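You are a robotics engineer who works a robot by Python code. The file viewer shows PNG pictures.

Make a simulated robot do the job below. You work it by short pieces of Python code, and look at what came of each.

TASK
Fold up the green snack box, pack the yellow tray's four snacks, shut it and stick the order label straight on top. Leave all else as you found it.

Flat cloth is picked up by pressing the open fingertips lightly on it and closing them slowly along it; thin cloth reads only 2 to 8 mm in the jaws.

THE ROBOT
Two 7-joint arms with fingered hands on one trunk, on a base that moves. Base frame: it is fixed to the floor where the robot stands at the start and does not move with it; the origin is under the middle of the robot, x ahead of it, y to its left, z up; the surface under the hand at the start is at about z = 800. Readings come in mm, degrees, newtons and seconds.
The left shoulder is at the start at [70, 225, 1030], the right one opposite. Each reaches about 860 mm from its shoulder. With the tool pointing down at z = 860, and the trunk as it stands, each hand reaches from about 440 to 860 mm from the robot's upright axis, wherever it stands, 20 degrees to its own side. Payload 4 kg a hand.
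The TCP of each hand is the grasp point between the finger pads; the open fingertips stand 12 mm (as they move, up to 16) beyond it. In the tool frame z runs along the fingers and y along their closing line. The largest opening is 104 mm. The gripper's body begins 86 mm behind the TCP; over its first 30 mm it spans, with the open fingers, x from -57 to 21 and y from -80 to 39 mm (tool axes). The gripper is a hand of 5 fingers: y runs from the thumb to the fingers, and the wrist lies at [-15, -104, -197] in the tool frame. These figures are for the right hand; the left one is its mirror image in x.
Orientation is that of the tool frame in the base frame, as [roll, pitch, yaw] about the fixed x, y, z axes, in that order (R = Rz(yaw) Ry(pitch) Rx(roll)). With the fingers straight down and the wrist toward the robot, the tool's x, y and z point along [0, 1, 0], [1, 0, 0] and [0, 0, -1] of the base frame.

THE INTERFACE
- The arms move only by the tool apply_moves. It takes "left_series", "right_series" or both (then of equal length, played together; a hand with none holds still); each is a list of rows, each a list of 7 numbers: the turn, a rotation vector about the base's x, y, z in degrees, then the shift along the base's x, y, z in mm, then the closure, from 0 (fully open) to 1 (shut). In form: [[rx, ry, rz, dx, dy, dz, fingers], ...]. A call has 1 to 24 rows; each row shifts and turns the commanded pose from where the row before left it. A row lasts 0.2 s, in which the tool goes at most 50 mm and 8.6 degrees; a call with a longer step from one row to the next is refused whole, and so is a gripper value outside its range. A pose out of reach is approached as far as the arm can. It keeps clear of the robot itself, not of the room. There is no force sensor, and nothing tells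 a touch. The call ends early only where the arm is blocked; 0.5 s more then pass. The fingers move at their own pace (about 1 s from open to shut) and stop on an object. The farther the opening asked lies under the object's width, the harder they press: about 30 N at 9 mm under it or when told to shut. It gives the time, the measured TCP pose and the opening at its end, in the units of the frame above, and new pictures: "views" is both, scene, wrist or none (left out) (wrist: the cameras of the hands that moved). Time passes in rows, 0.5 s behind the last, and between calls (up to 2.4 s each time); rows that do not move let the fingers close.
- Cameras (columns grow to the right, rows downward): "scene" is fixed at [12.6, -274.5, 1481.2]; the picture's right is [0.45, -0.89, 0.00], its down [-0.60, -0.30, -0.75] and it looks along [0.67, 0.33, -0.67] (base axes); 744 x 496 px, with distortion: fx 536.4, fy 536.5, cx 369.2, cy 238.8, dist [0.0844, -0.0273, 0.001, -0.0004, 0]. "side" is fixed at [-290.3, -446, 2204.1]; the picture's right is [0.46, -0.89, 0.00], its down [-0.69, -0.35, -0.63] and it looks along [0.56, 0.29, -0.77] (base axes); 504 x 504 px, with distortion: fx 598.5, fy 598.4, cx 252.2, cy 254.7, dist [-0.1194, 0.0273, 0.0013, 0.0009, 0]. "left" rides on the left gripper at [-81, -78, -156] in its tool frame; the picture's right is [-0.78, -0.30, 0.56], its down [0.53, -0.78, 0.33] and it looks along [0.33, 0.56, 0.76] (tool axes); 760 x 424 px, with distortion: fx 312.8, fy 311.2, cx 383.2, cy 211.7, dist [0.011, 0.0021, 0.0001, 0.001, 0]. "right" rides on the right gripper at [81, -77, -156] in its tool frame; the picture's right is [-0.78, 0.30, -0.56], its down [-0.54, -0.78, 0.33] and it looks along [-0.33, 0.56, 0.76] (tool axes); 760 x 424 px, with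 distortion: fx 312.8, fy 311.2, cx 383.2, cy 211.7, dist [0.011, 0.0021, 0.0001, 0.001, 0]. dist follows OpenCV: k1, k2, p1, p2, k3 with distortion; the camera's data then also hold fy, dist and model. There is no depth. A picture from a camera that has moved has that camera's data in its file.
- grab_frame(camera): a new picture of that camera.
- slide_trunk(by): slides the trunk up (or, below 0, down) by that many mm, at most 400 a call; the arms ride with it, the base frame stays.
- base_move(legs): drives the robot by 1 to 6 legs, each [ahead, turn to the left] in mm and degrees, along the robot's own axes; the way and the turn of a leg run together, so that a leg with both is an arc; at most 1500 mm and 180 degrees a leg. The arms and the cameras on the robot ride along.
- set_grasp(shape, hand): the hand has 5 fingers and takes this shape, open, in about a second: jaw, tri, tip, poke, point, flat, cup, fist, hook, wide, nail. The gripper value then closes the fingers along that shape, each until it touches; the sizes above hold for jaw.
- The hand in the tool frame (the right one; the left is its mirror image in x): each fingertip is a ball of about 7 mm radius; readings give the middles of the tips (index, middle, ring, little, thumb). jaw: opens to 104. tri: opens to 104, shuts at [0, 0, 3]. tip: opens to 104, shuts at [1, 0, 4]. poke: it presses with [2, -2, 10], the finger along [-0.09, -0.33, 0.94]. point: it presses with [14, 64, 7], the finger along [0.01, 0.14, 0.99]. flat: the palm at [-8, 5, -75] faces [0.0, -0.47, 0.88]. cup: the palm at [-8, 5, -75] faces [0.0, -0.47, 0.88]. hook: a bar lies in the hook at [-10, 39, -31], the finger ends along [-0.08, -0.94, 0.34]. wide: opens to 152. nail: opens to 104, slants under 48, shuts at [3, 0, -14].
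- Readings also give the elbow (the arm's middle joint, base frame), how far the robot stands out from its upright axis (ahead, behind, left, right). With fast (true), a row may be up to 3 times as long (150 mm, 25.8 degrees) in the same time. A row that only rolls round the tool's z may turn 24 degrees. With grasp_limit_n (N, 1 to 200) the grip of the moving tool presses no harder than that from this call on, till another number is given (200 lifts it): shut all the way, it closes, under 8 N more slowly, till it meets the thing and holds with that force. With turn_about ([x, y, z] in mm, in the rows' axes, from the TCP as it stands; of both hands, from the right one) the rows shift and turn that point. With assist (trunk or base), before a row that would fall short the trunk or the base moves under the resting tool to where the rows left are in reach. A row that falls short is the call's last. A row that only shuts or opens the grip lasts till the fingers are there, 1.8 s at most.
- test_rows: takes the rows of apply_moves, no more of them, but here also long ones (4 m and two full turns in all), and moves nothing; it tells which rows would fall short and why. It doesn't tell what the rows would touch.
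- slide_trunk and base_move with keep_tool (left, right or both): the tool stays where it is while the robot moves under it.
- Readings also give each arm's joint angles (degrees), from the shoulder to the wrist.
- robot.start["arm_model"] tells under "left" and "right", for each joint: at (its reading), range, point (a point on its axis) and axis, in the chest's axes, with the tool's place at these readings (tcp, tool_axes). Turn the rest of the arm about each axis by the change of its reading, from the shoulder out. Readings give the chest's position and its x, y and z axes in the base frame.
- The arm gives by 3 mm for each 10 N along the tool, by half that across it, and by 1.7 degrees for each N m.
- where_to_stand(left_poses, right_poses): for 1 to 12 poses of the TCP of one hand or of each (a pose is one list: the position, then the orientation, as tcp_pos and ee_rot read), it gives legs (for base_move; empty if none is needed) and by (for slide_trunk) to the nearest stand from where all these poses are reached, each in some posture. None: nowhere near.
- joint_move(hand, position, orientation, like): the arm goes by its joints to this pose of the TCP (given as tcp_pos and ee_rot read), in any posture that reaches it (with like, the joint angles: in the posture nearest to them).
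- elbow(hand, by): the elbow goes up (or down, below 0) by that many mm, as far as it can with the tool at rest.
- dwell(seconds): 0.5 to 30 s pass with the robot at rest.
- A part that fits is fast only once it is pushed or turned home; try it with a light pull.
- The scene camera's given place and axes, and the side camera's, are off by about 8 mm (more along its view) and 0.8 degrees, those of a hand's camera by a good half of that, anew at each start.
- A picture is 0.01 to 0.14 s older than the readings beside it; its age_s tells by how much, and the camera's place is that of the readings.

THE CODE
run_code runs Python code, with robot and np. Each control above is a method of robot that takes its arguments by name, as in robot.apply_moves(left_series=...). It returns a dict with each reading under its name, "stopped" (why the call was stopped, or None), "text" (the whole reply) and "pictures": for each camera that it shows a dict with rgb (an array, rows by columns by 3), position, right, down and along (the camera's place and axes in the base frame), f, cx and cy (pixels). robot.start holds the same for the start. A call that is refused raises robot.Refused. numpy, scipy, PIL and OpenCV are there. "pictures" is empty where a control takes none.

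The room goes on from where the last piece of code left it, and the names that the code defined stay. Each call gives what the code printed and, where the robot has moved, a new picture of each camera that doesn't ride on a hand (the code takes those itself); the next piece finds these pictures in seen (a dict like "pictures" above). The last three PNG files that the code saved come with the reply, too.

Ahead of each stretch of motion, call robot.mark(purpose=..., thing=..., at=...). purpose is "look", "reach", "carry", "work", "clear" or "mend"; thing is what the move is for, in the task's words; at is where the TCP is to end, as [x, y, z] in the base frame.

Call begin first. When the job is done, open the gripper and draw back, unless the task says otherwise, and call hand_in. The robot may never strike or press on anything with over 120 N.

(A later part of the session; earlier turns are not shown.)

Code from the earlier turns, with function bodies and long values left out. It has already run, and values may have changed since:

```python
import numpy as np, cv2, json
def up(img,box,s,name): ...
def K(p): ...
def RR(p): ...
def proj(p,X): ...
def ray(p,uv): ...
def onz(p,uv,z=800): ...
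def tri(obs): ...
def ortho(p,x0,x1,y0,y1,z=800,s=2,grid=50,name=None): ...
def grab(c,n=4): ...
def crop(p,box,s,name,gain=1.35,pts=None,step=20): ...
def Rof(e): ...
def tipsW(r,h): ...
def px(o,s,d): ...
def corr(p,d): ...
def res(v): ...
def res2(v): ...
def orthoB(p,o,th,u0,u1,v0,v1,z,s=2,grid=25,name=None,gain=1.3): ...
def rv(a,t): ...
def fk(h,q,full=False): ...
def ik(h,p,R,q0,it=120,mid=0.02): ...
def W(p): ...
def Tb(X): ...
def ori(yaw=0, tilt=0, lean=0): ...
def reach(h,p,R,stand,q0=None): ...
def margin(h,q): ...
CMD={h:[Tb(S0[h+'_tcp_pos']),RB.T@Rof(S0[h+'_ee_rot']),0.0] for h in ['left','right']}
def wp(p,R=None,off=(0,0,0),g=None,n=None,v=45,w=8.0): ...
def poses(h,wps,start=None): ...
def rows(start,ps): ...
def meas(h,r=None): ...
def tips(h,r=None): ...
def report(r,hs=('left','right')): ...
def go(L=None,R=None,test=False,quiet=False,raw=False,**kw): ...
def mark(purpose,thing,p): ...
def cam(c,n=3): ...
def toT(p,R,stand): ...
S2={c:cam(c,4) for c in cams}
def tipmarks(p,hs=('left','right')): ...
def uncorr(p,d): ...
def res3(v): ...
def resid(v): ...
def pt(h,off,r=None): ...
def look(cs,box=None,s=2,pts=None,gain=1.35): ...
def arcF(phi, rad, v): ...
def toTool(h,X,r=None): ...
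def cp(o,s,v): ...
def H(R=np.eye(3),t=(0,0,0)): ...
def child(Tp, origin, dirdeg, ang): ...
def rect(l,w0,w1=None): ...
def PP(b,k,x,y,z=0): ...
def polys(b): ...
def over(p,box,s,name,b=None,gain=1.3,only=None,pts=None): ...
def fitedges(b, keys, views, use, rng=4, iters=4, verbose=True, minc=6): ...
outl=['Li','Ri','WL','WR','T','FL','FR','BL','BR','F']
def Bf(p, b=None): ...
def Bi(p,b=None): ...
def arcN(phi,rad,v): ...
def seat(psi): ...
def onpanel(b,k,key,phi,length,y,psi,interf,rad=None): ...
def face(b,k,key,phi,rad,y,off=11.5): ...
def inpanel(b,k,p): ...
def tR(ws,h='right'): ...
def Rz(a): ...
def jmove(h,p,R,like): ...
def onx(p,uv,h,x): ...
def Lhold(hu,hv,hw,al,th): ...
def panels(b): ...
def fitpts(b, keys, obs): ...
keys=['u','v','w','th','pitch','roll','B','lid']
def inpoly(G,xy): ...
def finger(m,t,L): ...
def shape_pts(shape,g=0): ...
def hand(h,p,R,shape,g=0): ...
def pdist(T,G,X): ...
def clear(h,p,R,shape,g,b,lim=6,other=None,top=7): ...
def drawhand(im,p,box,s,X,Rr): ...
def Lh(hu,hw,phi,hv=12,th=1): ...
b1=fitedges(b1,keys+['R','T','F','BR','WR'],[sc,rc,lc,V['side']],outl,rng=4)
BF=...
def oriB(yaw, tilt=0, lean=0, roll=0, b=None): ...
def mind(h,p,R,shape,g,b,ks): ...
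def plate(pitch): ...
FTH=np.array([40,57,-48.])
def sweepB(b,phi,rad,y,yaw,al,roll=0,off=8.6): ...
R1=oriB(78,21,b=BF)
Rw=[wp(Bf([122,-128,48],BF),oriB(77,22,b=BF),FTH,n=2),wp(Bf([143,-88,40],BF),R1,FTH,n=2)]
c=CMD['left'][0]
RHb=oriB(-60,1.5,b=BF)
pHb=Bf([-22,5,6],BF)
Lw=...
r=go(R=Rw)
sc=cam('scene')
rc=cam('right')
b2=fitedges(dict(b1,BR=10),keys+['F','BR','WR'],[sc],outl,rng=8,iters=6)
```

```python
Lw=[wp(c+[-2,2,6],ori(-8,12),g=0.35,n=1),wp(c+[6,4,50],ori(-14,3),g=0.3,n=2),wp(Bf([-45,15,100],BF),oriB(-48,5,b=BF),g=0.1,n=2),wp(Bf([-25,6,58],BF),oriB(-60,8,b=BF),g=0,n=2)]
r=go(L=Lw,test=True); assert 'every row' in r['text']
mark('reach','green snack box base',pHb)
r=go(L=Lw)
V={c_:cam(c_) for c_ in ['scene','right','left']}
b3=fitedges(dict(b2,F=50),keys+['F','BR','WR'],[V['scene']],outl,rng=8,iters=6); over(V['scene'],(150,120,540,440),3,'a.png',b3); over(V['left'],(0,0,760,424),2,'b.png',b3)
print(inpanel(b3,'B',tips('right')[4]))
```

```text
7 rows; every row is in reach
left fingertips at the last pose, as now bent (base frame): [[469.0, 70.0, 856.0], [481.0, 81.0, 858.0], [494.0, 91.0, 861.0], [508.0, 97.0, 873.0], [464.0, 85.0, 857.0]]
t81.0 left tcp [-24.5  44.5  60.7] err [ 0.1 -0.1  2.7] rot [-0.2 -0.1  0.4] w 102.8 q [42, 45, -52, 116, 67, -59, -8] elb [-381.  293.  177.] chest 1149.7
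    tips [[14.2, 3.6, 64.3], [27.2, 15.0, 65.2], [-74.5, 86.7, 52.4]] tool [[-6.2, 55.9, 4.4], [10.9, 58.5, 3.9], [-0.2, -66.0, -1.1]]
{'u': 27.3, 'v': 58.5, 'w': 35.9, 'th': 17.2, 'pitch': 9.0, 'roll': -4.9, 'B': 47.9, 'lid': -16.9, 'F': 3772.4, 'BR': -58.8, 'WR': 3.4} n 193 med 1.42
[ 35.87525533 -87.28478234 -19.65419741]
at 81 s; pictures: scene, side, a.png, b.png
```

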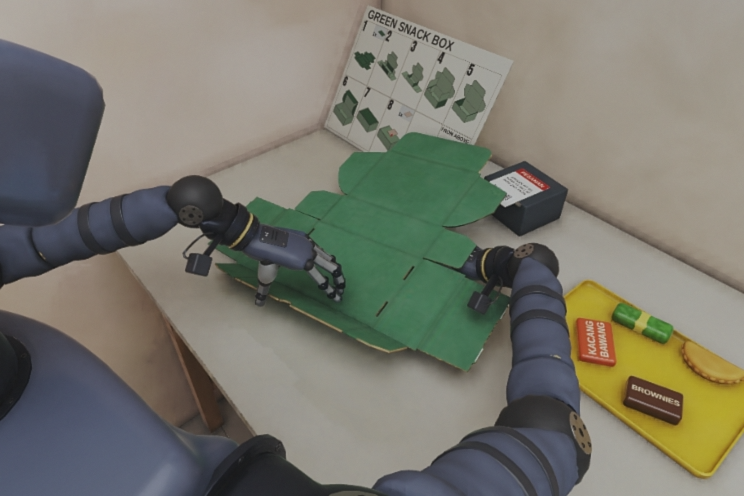

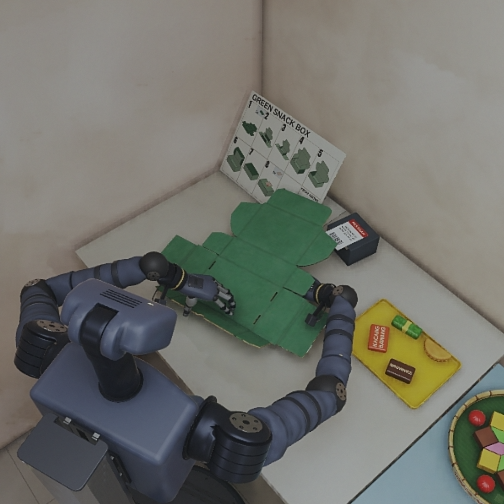

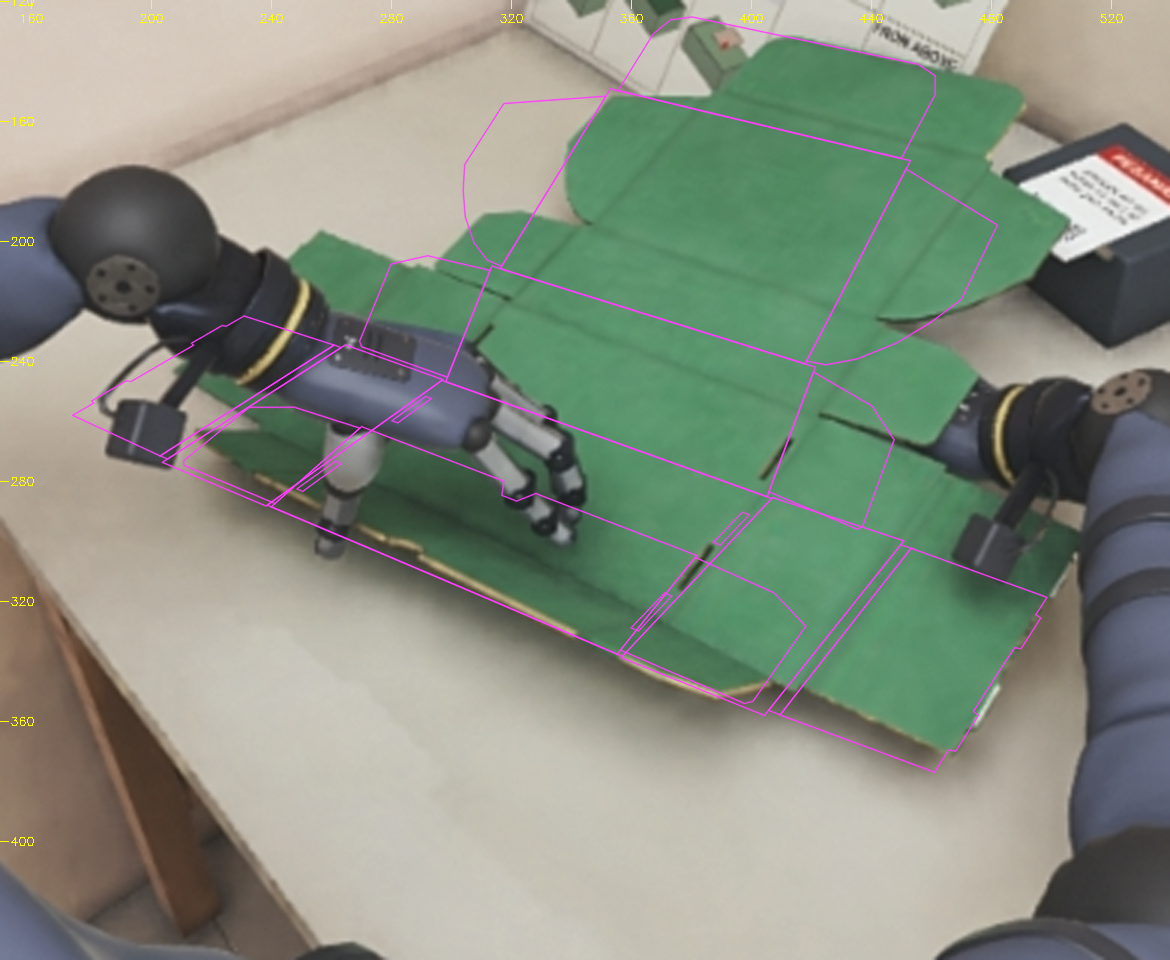

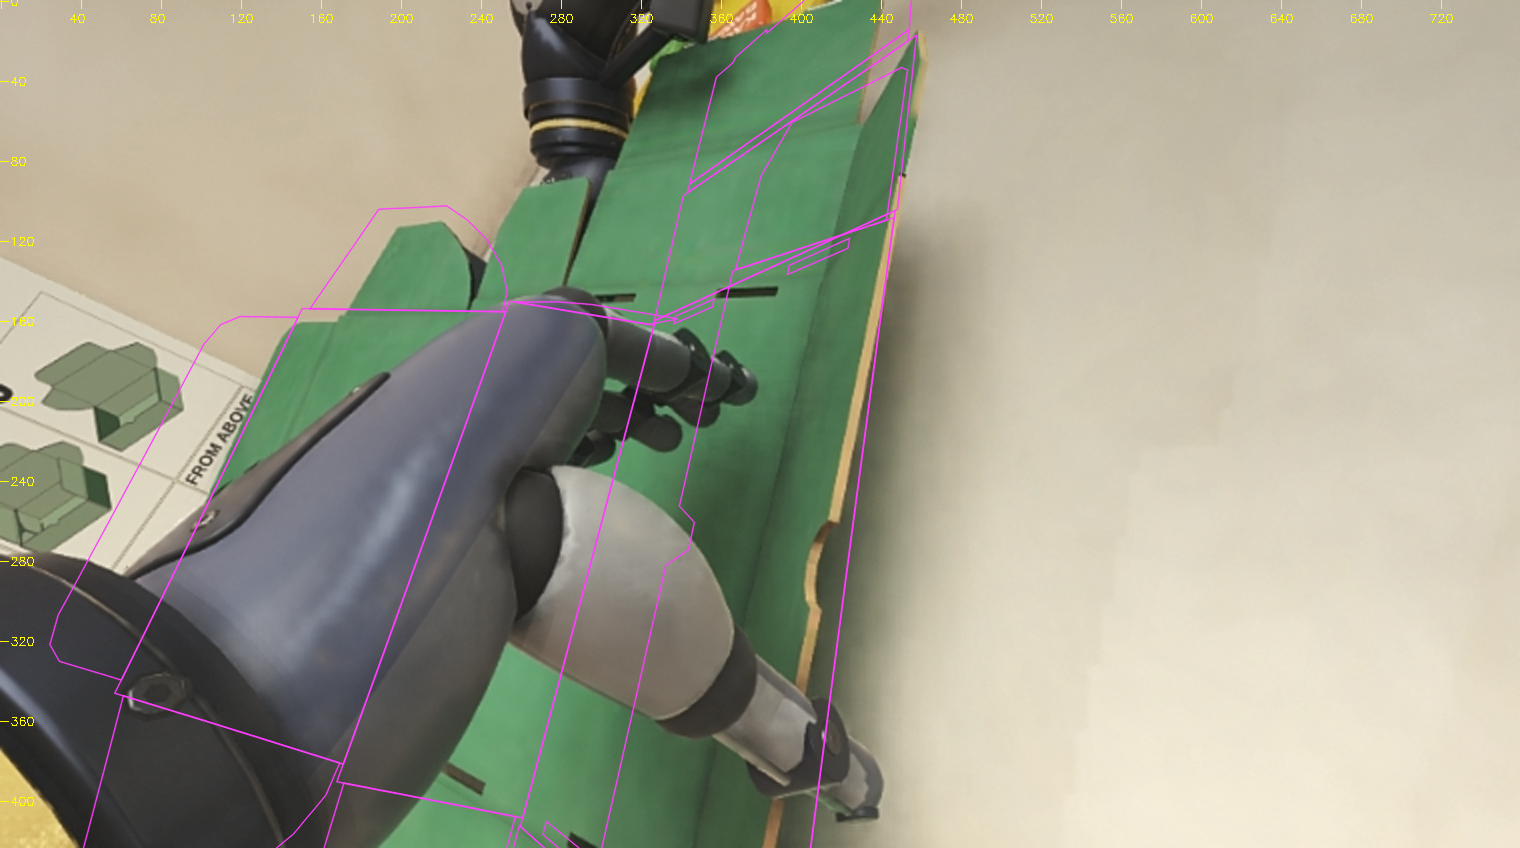

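```python
V={c_:cam(c_) for c_ in ['scene','right','left','side']}; sc=V['scene']; lc=V['left']
q=lambda x,y:cp((150,120),3,(x,y)); q2=lambda x,y:cp((0,0),2,(x,y))
obs=[(sc,'Ri',76,-71,q(950,755)),(sc,'WR',68.5,118,q(1072,219)),(sc,'WL',68.5,-118,q(612,96)),(sc,'BL',73,-60,q(484,213)),(sc,'Li',76,-71,q(321,231)),(sc,'F',77,114.5,q(575,632)),(sc,'F',77,11,q(420,555)),(sc,'base',41,-112,q(777,457)),(sc,'base',-41,-112,q(696,567)),(sc,'lid',149.5,-108,q(994,161)),(sc,'lid',0,108,q(590,222)),
 (lc,'F',77,114.5,q2(903,176)),(lc,'F',77,11,q2(834,521)),(lc,'base',-41,-112,q2(748,292)),(lc,'WR',68.5,118,q2(398,228))]
b3=fitpts(dict(b2,u=60,v=50,F=50,th=15),keys+['F'],obs)
b3=fitedges(b3,keys+['F','BR','WR','R','L'],[sc,lc,V['side']],outl,rng=4); over(sc,(150,120,560,440),3,'a.png',b3); over(V['right'],(0,0,760,424),2,'b.png',b3)
print(inpanel(b3,'B',tips('right')[4]),inpanel(b3,'F',tips('left')[4]))
print(clear('right',*meas('right'),'flat',0,b3)); print(clear('left',*meas('left'),'jaw',0,b3))
for k,x,y in [('F',0,0),('F',77,0),('B',0,-114),('B',0,114),('Ri',76,71),('T',71,-82),('T',71,82),('WR',68.5,118)]: print(k,x,y,PP(b3,k,x,y).round())
```

```text
{'u': 77.9, 'v': 72.0, 'w': 39.6, 'th': 14.3, 'pitch': -11.8, 'roll': -5.9, 'B': -5.2, 'lid': 3.4, 'F': 49.4} 3.1
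{'u': 79.7, 'v': 72.7, 'w': 34.8, 'th': 14.2, 'pitch': -10.8, 'roll': -7.1, 'B': 0.8, 'lid': 0.1, 'F': 49.9, 'BR': 5.7, 'WR': 0.5, 'R': -1.6, 'L': 3.2} n 848 med 0.47
[ -9.99198984 -78.66139231 -18.89650165] [ 78.87240809 -45.52580734 -16.09683613]
palm/BR:-3 palm/B:-1 index/BR:0 flange/Ri:0 index/B:1 palm/R:1 middle/B:4
thumbtip/F:-2 thumb/F:2
F 0 0 [ 6. 54. 21.]
F 77 0 [-53.  47.  69.]
B 0 -114 [178. -19.  64.]
B 0 114 [128. 202.  36.]
Ri 76 71 [ 210. -181.   78.]
T 71 -82 [455.  84. 120.]
T 71 82 [419. 243. 100.]
WR 68.5 118 [378. -32. 112.]
at 81 s; pictures: a.png, b.png
```

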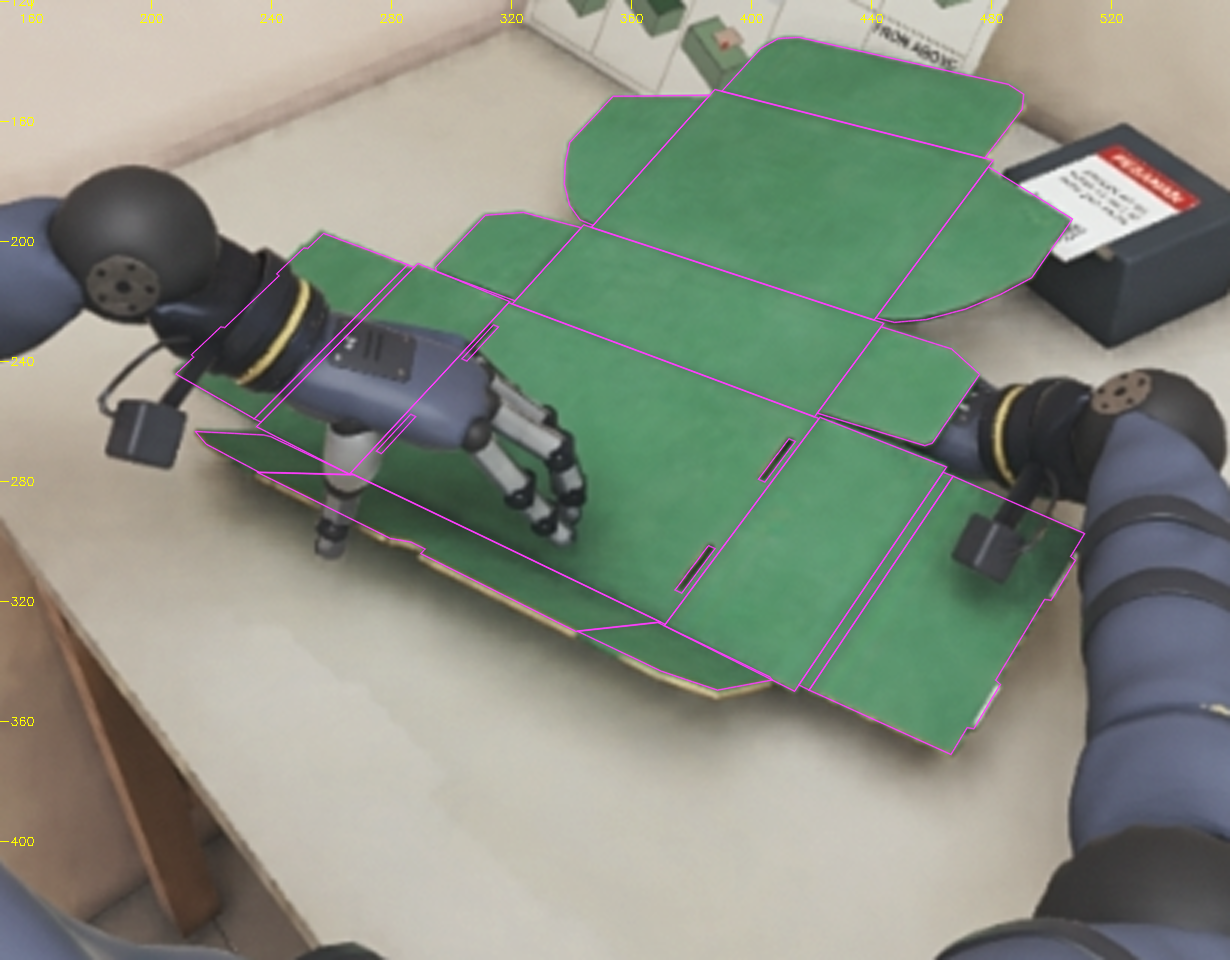

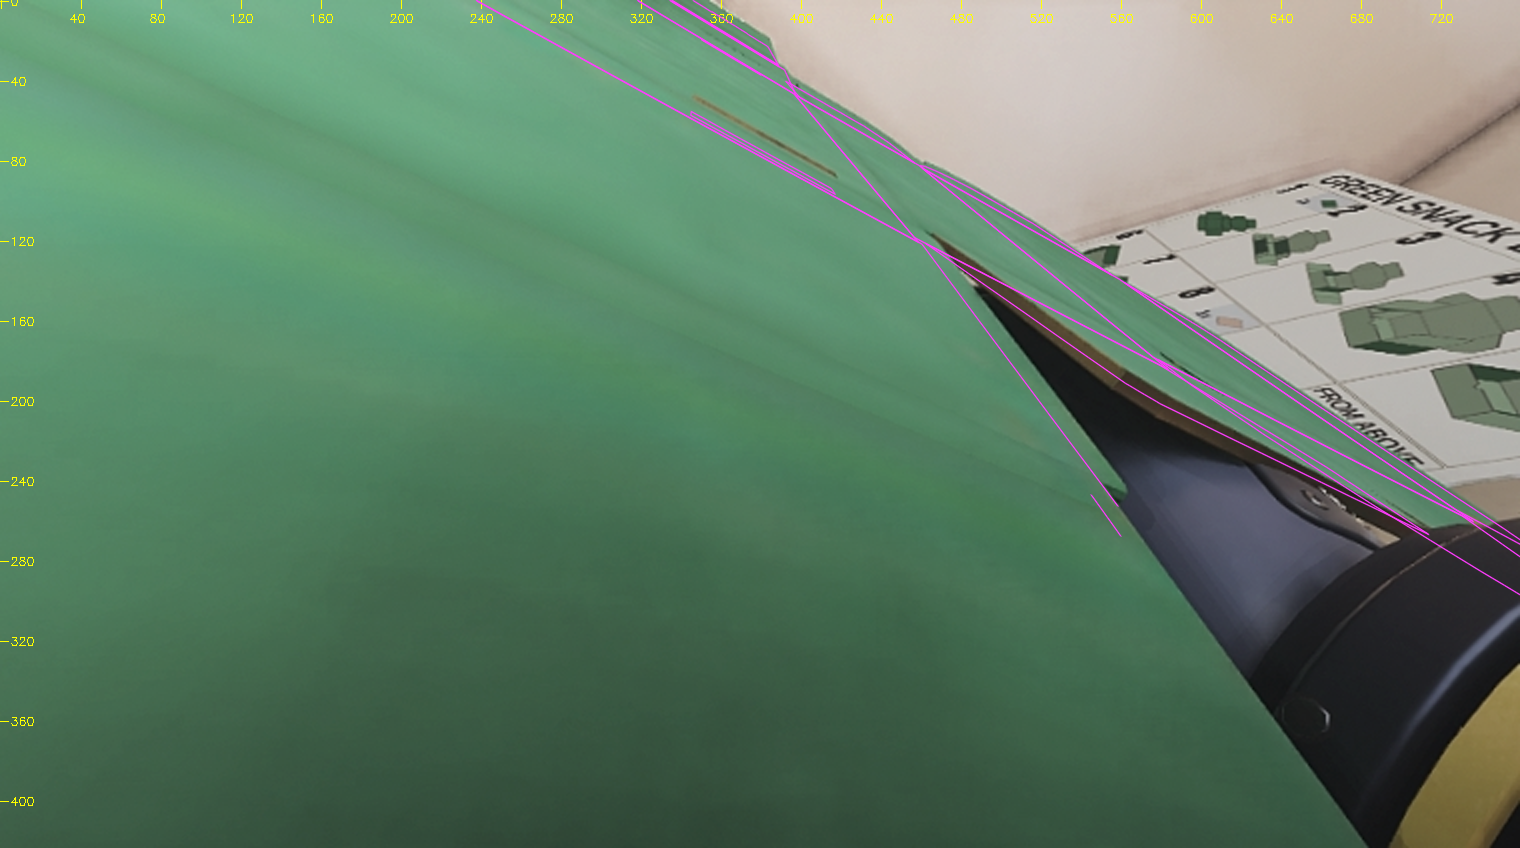

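```python
hF3=PP(b3,'F',0,0); B3f=dict(BF,th=b3['th'],u=hF3[0]+77*np.cos(np.radians(b3['th'])),v=hF3[1]+77*np.sin(np.radians(b3['th'])))
BT=dict(BF,u=-4,v=48,th=18)
c=CMD['left'][0]
Lw=[wp(c+[-3,0,42],n=1),wp(Bf([-66,0,98],B3f),oriB(-87,1,b=B3f),n=4),wp(Bf([-62,0,42],B3f),n=2),wp(Bf([-82,0,28],B3f),n=1),wp(Bf([-87,0,22],BT),oriB(-87,1,b=BT),n=5)]
for p,R,g in poses('left',Lw)[:8]: print(Bi(p,B3f).round(),clear('left',p,R,'jaw',g,b3,lim=6))
r=go(L=Lw,test=True); assert 'every row' in r['text']
mark('mend','green snack box',Lw[-1]['p'])
r=go(L=Lw)
V={c_:cam(c_) for c_ in ['scene','right','left','side']}; sc=V['scene']
over(sc,(150,120,560,440),3,'a.png',dict(plate(17),u=-6,v=48,th=18)); over(V['left'],(0,0,760,424),2,'b.png',None)
print(np.abs(sc['rgb'][0:120,330:520].astype(float)-S2['scene']['rgb'][0:120,330:520]).mean())
```

```text
[-112.   -1.  100.] 
[-101.   -1.   99.] 
[-89.  -1.  99.] 
[-78.  -0.  98.] 
[-66.  -0.  98.] 
[-64.  -0.  70.] 
[-62.   0.  42.] middletip/base:-3 ringtip/base:-3 indextip/base:1
[-82.  -0.  28.] middletip/base:-8 ringtip/base:-7 indextip/F:-7 thumbtip/F:-6 index/F:-2 indextip/base:-1 middle/base:2
13 rows; every row is in reach
left fingertips at the last pose, as now bent (base frame): [[395.0, 27.0, 821.0], [412.0, 22.0, 822.0], [428.0, 24.0, 825.0], [443.0, 26.0, 842.0], [406.0, 147.0, 824.0]]
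t84.4 left tcp [-88.4  21.5  23.2] err [-1.6  0.3  1.2] rot [-0.  -0.2 -0.2] w 101.3 q [44, 44, -58, 115, 82, -68, -36] elb [-375.  292.  179.] chest 1148.8
    tips [[-73.3, -35.7, 21.2], [-57.8, -30.2, 20.7], [-108.5, 77.5, 20.8]] tool [[-6.2, 58.7, 3.1], [10.2, 59.1, 3.7], [1.0, -59.6, 1.3]]
3.662719298245614
at 84 s; pictures: scene, side, a.png, b.png
```

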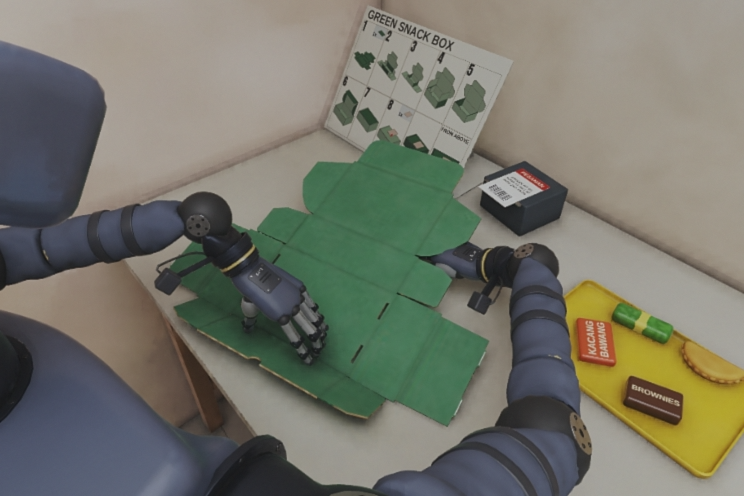

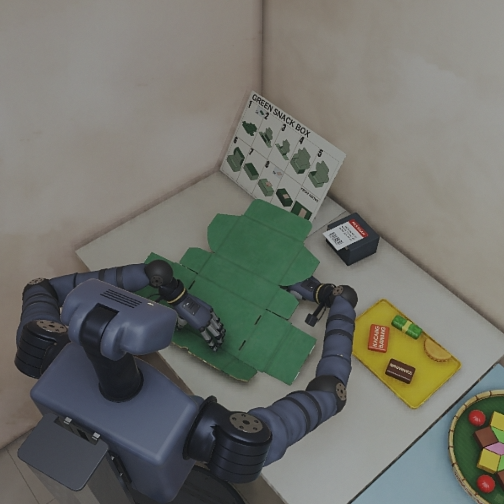

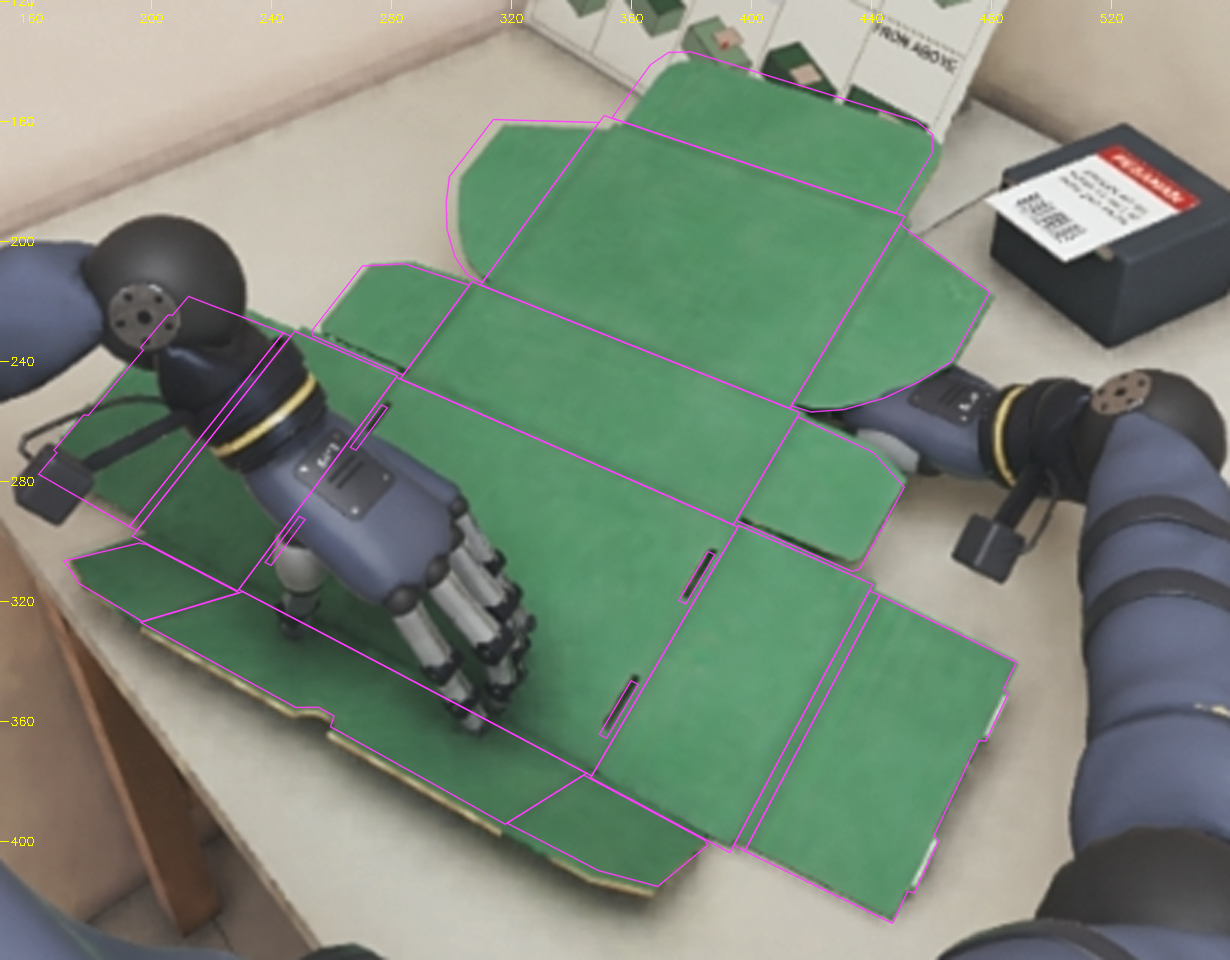

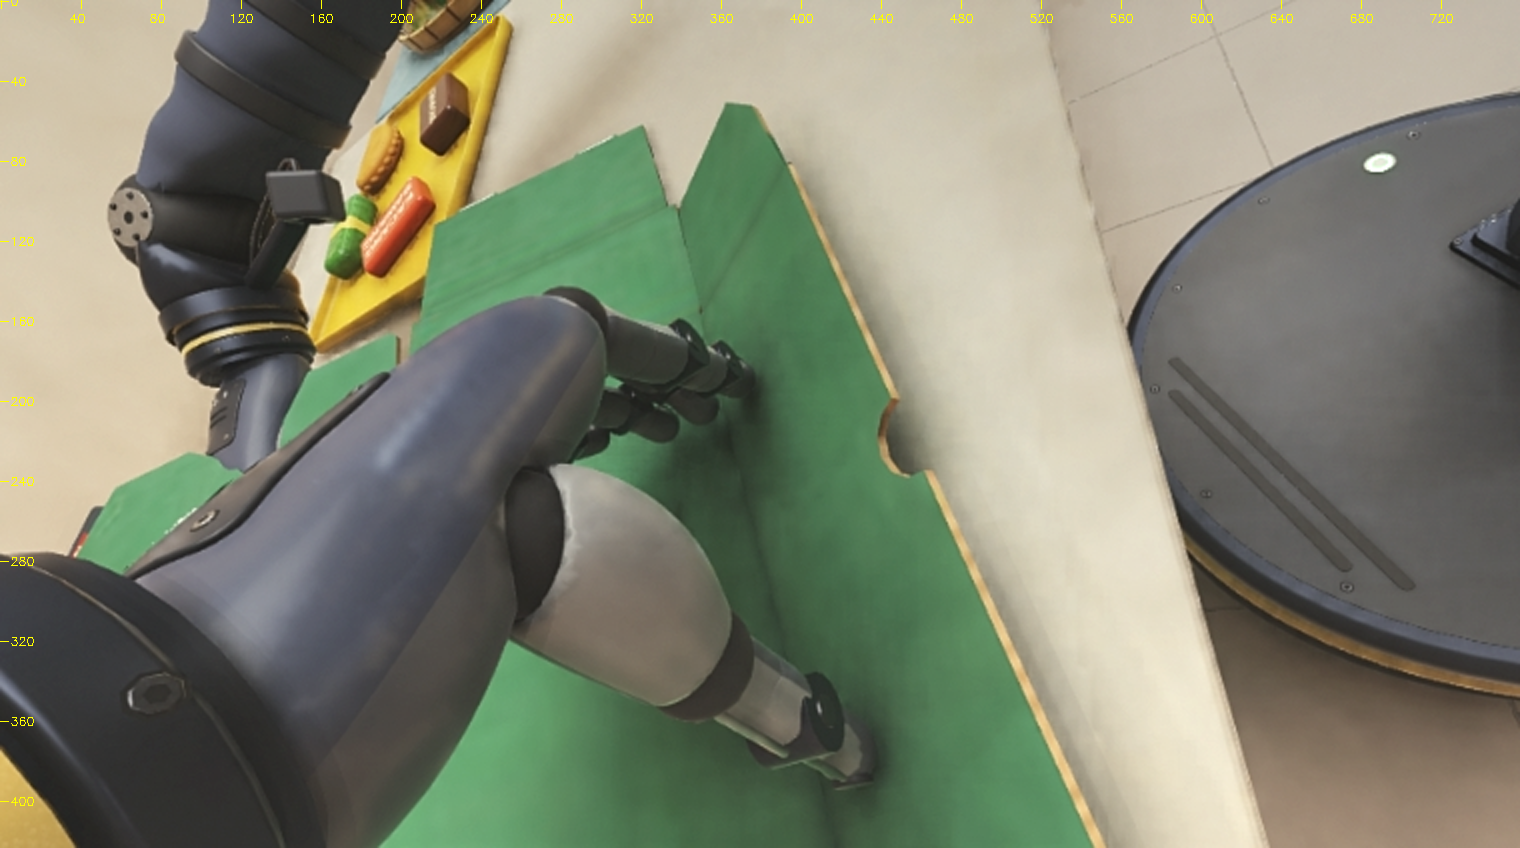

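```python
b4=fitedges(dict(plate(16),u=-6,v=46,th=17.5),keys+['F'],[sc,V['side'],V['left']],outl,rng=5,iters=6)
hF4=PP(b4,'F',0,0); BF=dict(BF,th=b4['th'],u=hF4[0]+77*np.cos(np.radians(b4['th'])),v=hF4[1]+77*np.sin(np.radians(b4['th'])))
print(inpanel(b4,'B',tips('right')[4]))
RHb=oriB(-80,1.5,b=BF); pHb=Bf([-12,-5,6],BF)
Lw=[wp(Bf([-60,0,42],BF),n=1),wp(Bf([-16,-5,45],BF),RHb,n=1),wp(Bf([-13,-5,22],BF),n=2),wp(pHb,n=2)]
print(clear('left',pHb,RHb,'jaw',0,dict(BF,B=102),lim=14,top=14))
mark('work','green snack box back wall',pHb)
r=go(L=Lw); report(r,['right'])
V={c_:cam(c_) for c_ in ['scene','right','left','side']}; sc=V['scene']
over(sc,(150,30,560,440),3,'a.png',dict(BF,B=40)); over(V['right'],(0,0,760,424),2,'b.png',dict(BF,B=40));
```

```text
{'u': -1.6, 'v': 49.9, 'w': 21.6, 'th': 17.4, 'pitch': -15.5, 'roll': -0.2, 'B': 1.7, 'lid': -2.3, 'F': 42.9} n 740 med 0.49
[ 69.27413087 -86.57799508 -25.90952173]
thumbtip/base:-7 middletip/base:-5 thumbtip/table:-5 indextip/base:-4 middletip/table:-4 indextip/table:-3 ringtip/base:-1 wrist/lid:0 ringtip/table:0 wrist/WL:1 wrist/T:2 palm/lid:7 little/lid:9 flange/lid:10
t86.1 left tcp [-7.8 41.7 13.4] err [ 1.4 -0.7  7.4] rot [-0.2 -0.8  0. ] w 100.9 q [47, 37, -57, 99, 81, -67, -39] elb [-331.  272.  173.] chest 1148.9
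    tips [[13.8, -13.3, 12.3], [28.9, -5.6, 13.1], [-34.2, 95.0, 10.0]] tool [[-6.2, 58.7, 3.1], [10.8, 58.8, 2.5], [1.0, -59.6, 1.3]]
t86.1 right tcp [211.6 -18.  -26.9] err [ 2.3  1.3 -1.7] rot [0.2 0.1 0.2] w 0.0 q [52, 17, -42, 46, 98, -61, -77] elb [  -1. -364.  159.] chest 1148.9
    tips [[190.8, 58.3, 26.0], [210.2, 74.8, 28.8], [166.1, 12.4, 37.7]] tool [[10.8, 92.2, -21.0], [-10.6, 106.1, -18.6], [41.3, 56.9, -47.1]]
at 86 s; pictures: scene, side, a.png, b.png
```

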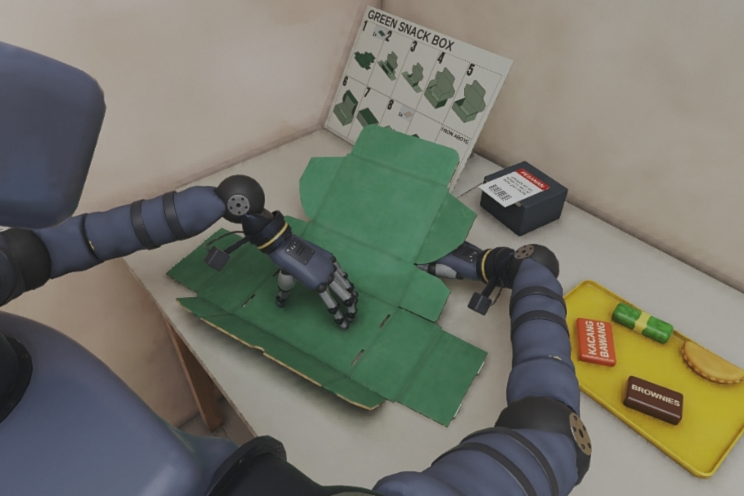

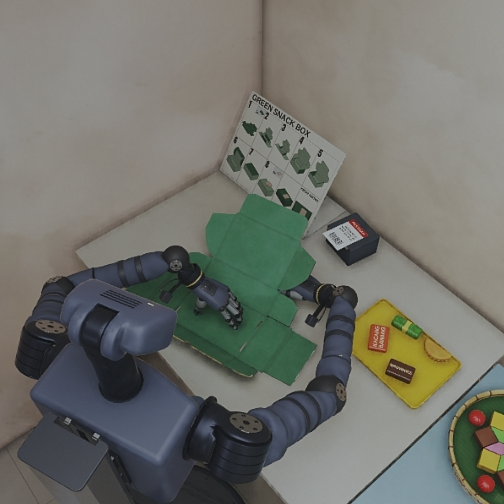

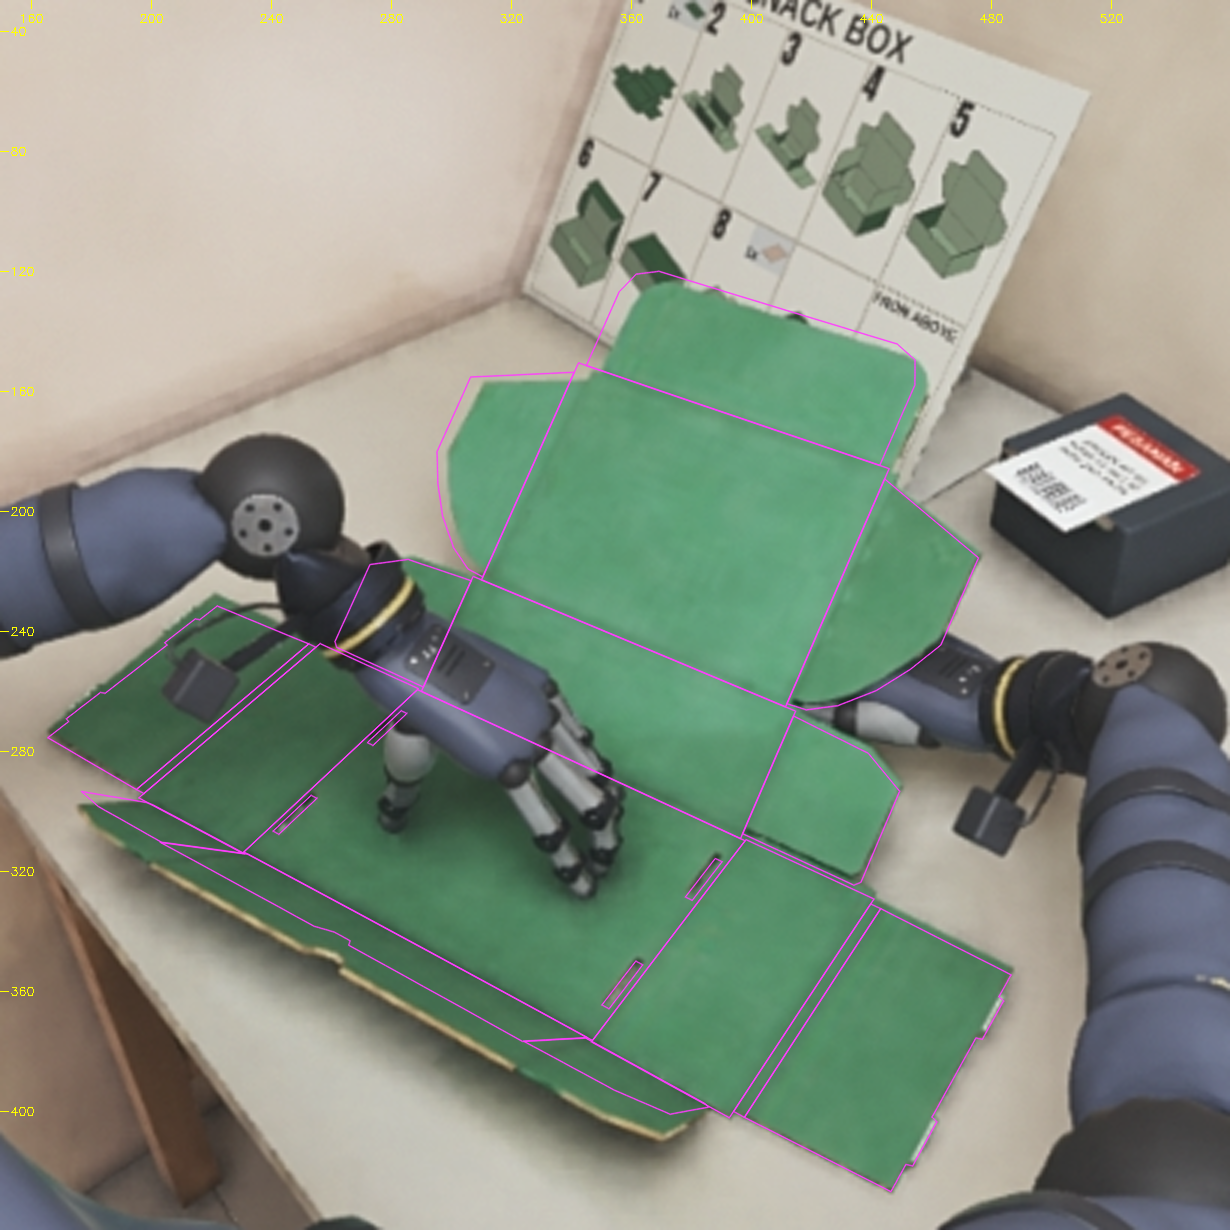

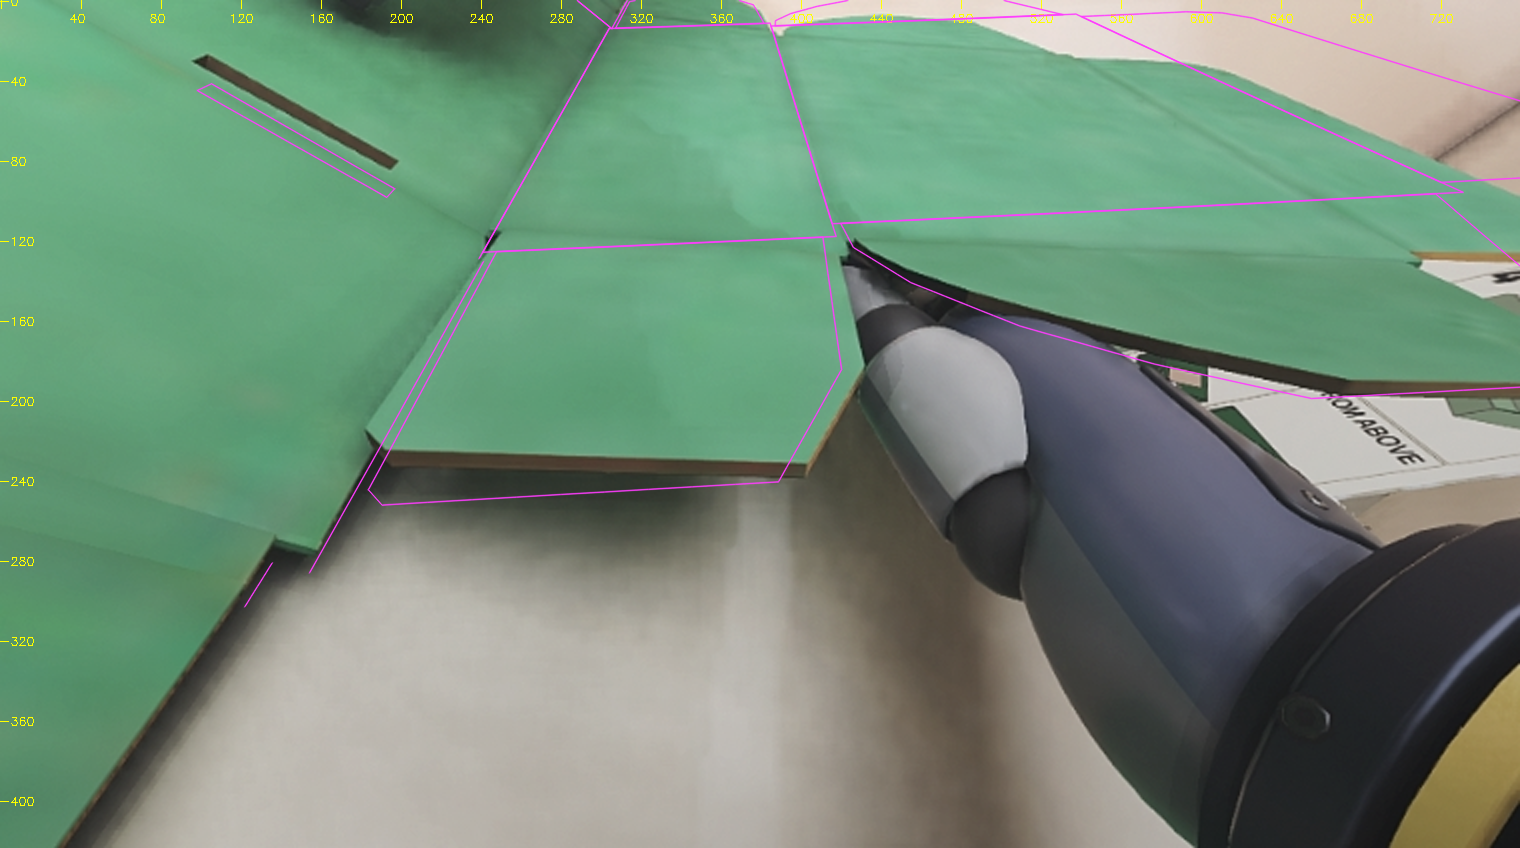

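```python
b5=fitedges(dict(BF,B=37,F=40,pitch=-1,roll=-1,w=2),keys+['F','R','BR','WR','T'],[sc,V['side'],V['right'],V['left']],outl,rng=6,iters=6)
print(inpanel(b5,'B',tips('right')[4]),clear('right',*meas('right'),'flat',0,b5))
over(sc,(150,100,560,440),3,'a.png',b5); over(V['right'],(0,0,760,424),2,'b.png',b5); over(V['left'],(0,0,760,424),2,'c.png',b5);
```

```text
{'u': 0.9, 'v': 49.7, 'w': 4.4, 'th': 17.3, 'pitch': -1.6, 'roll': 0.1, 'B': 31.9, 'lid': 1.2, 'F': 43.7, 'R': 0.2, 'BR': 5.1, 'WR': 11.1, 'T': 0.6} n 891 med 0.48
[ 74.97484807 -84.56309258 -13.12405231] palm/WR:0 thumb/B:2 thenar/BR:2 thumb/BR:2 thumb/lid:2 thumbtip/B:3 thumbtip/lid:3
at 86 s; pictures: a.png, b.png, c.png
```

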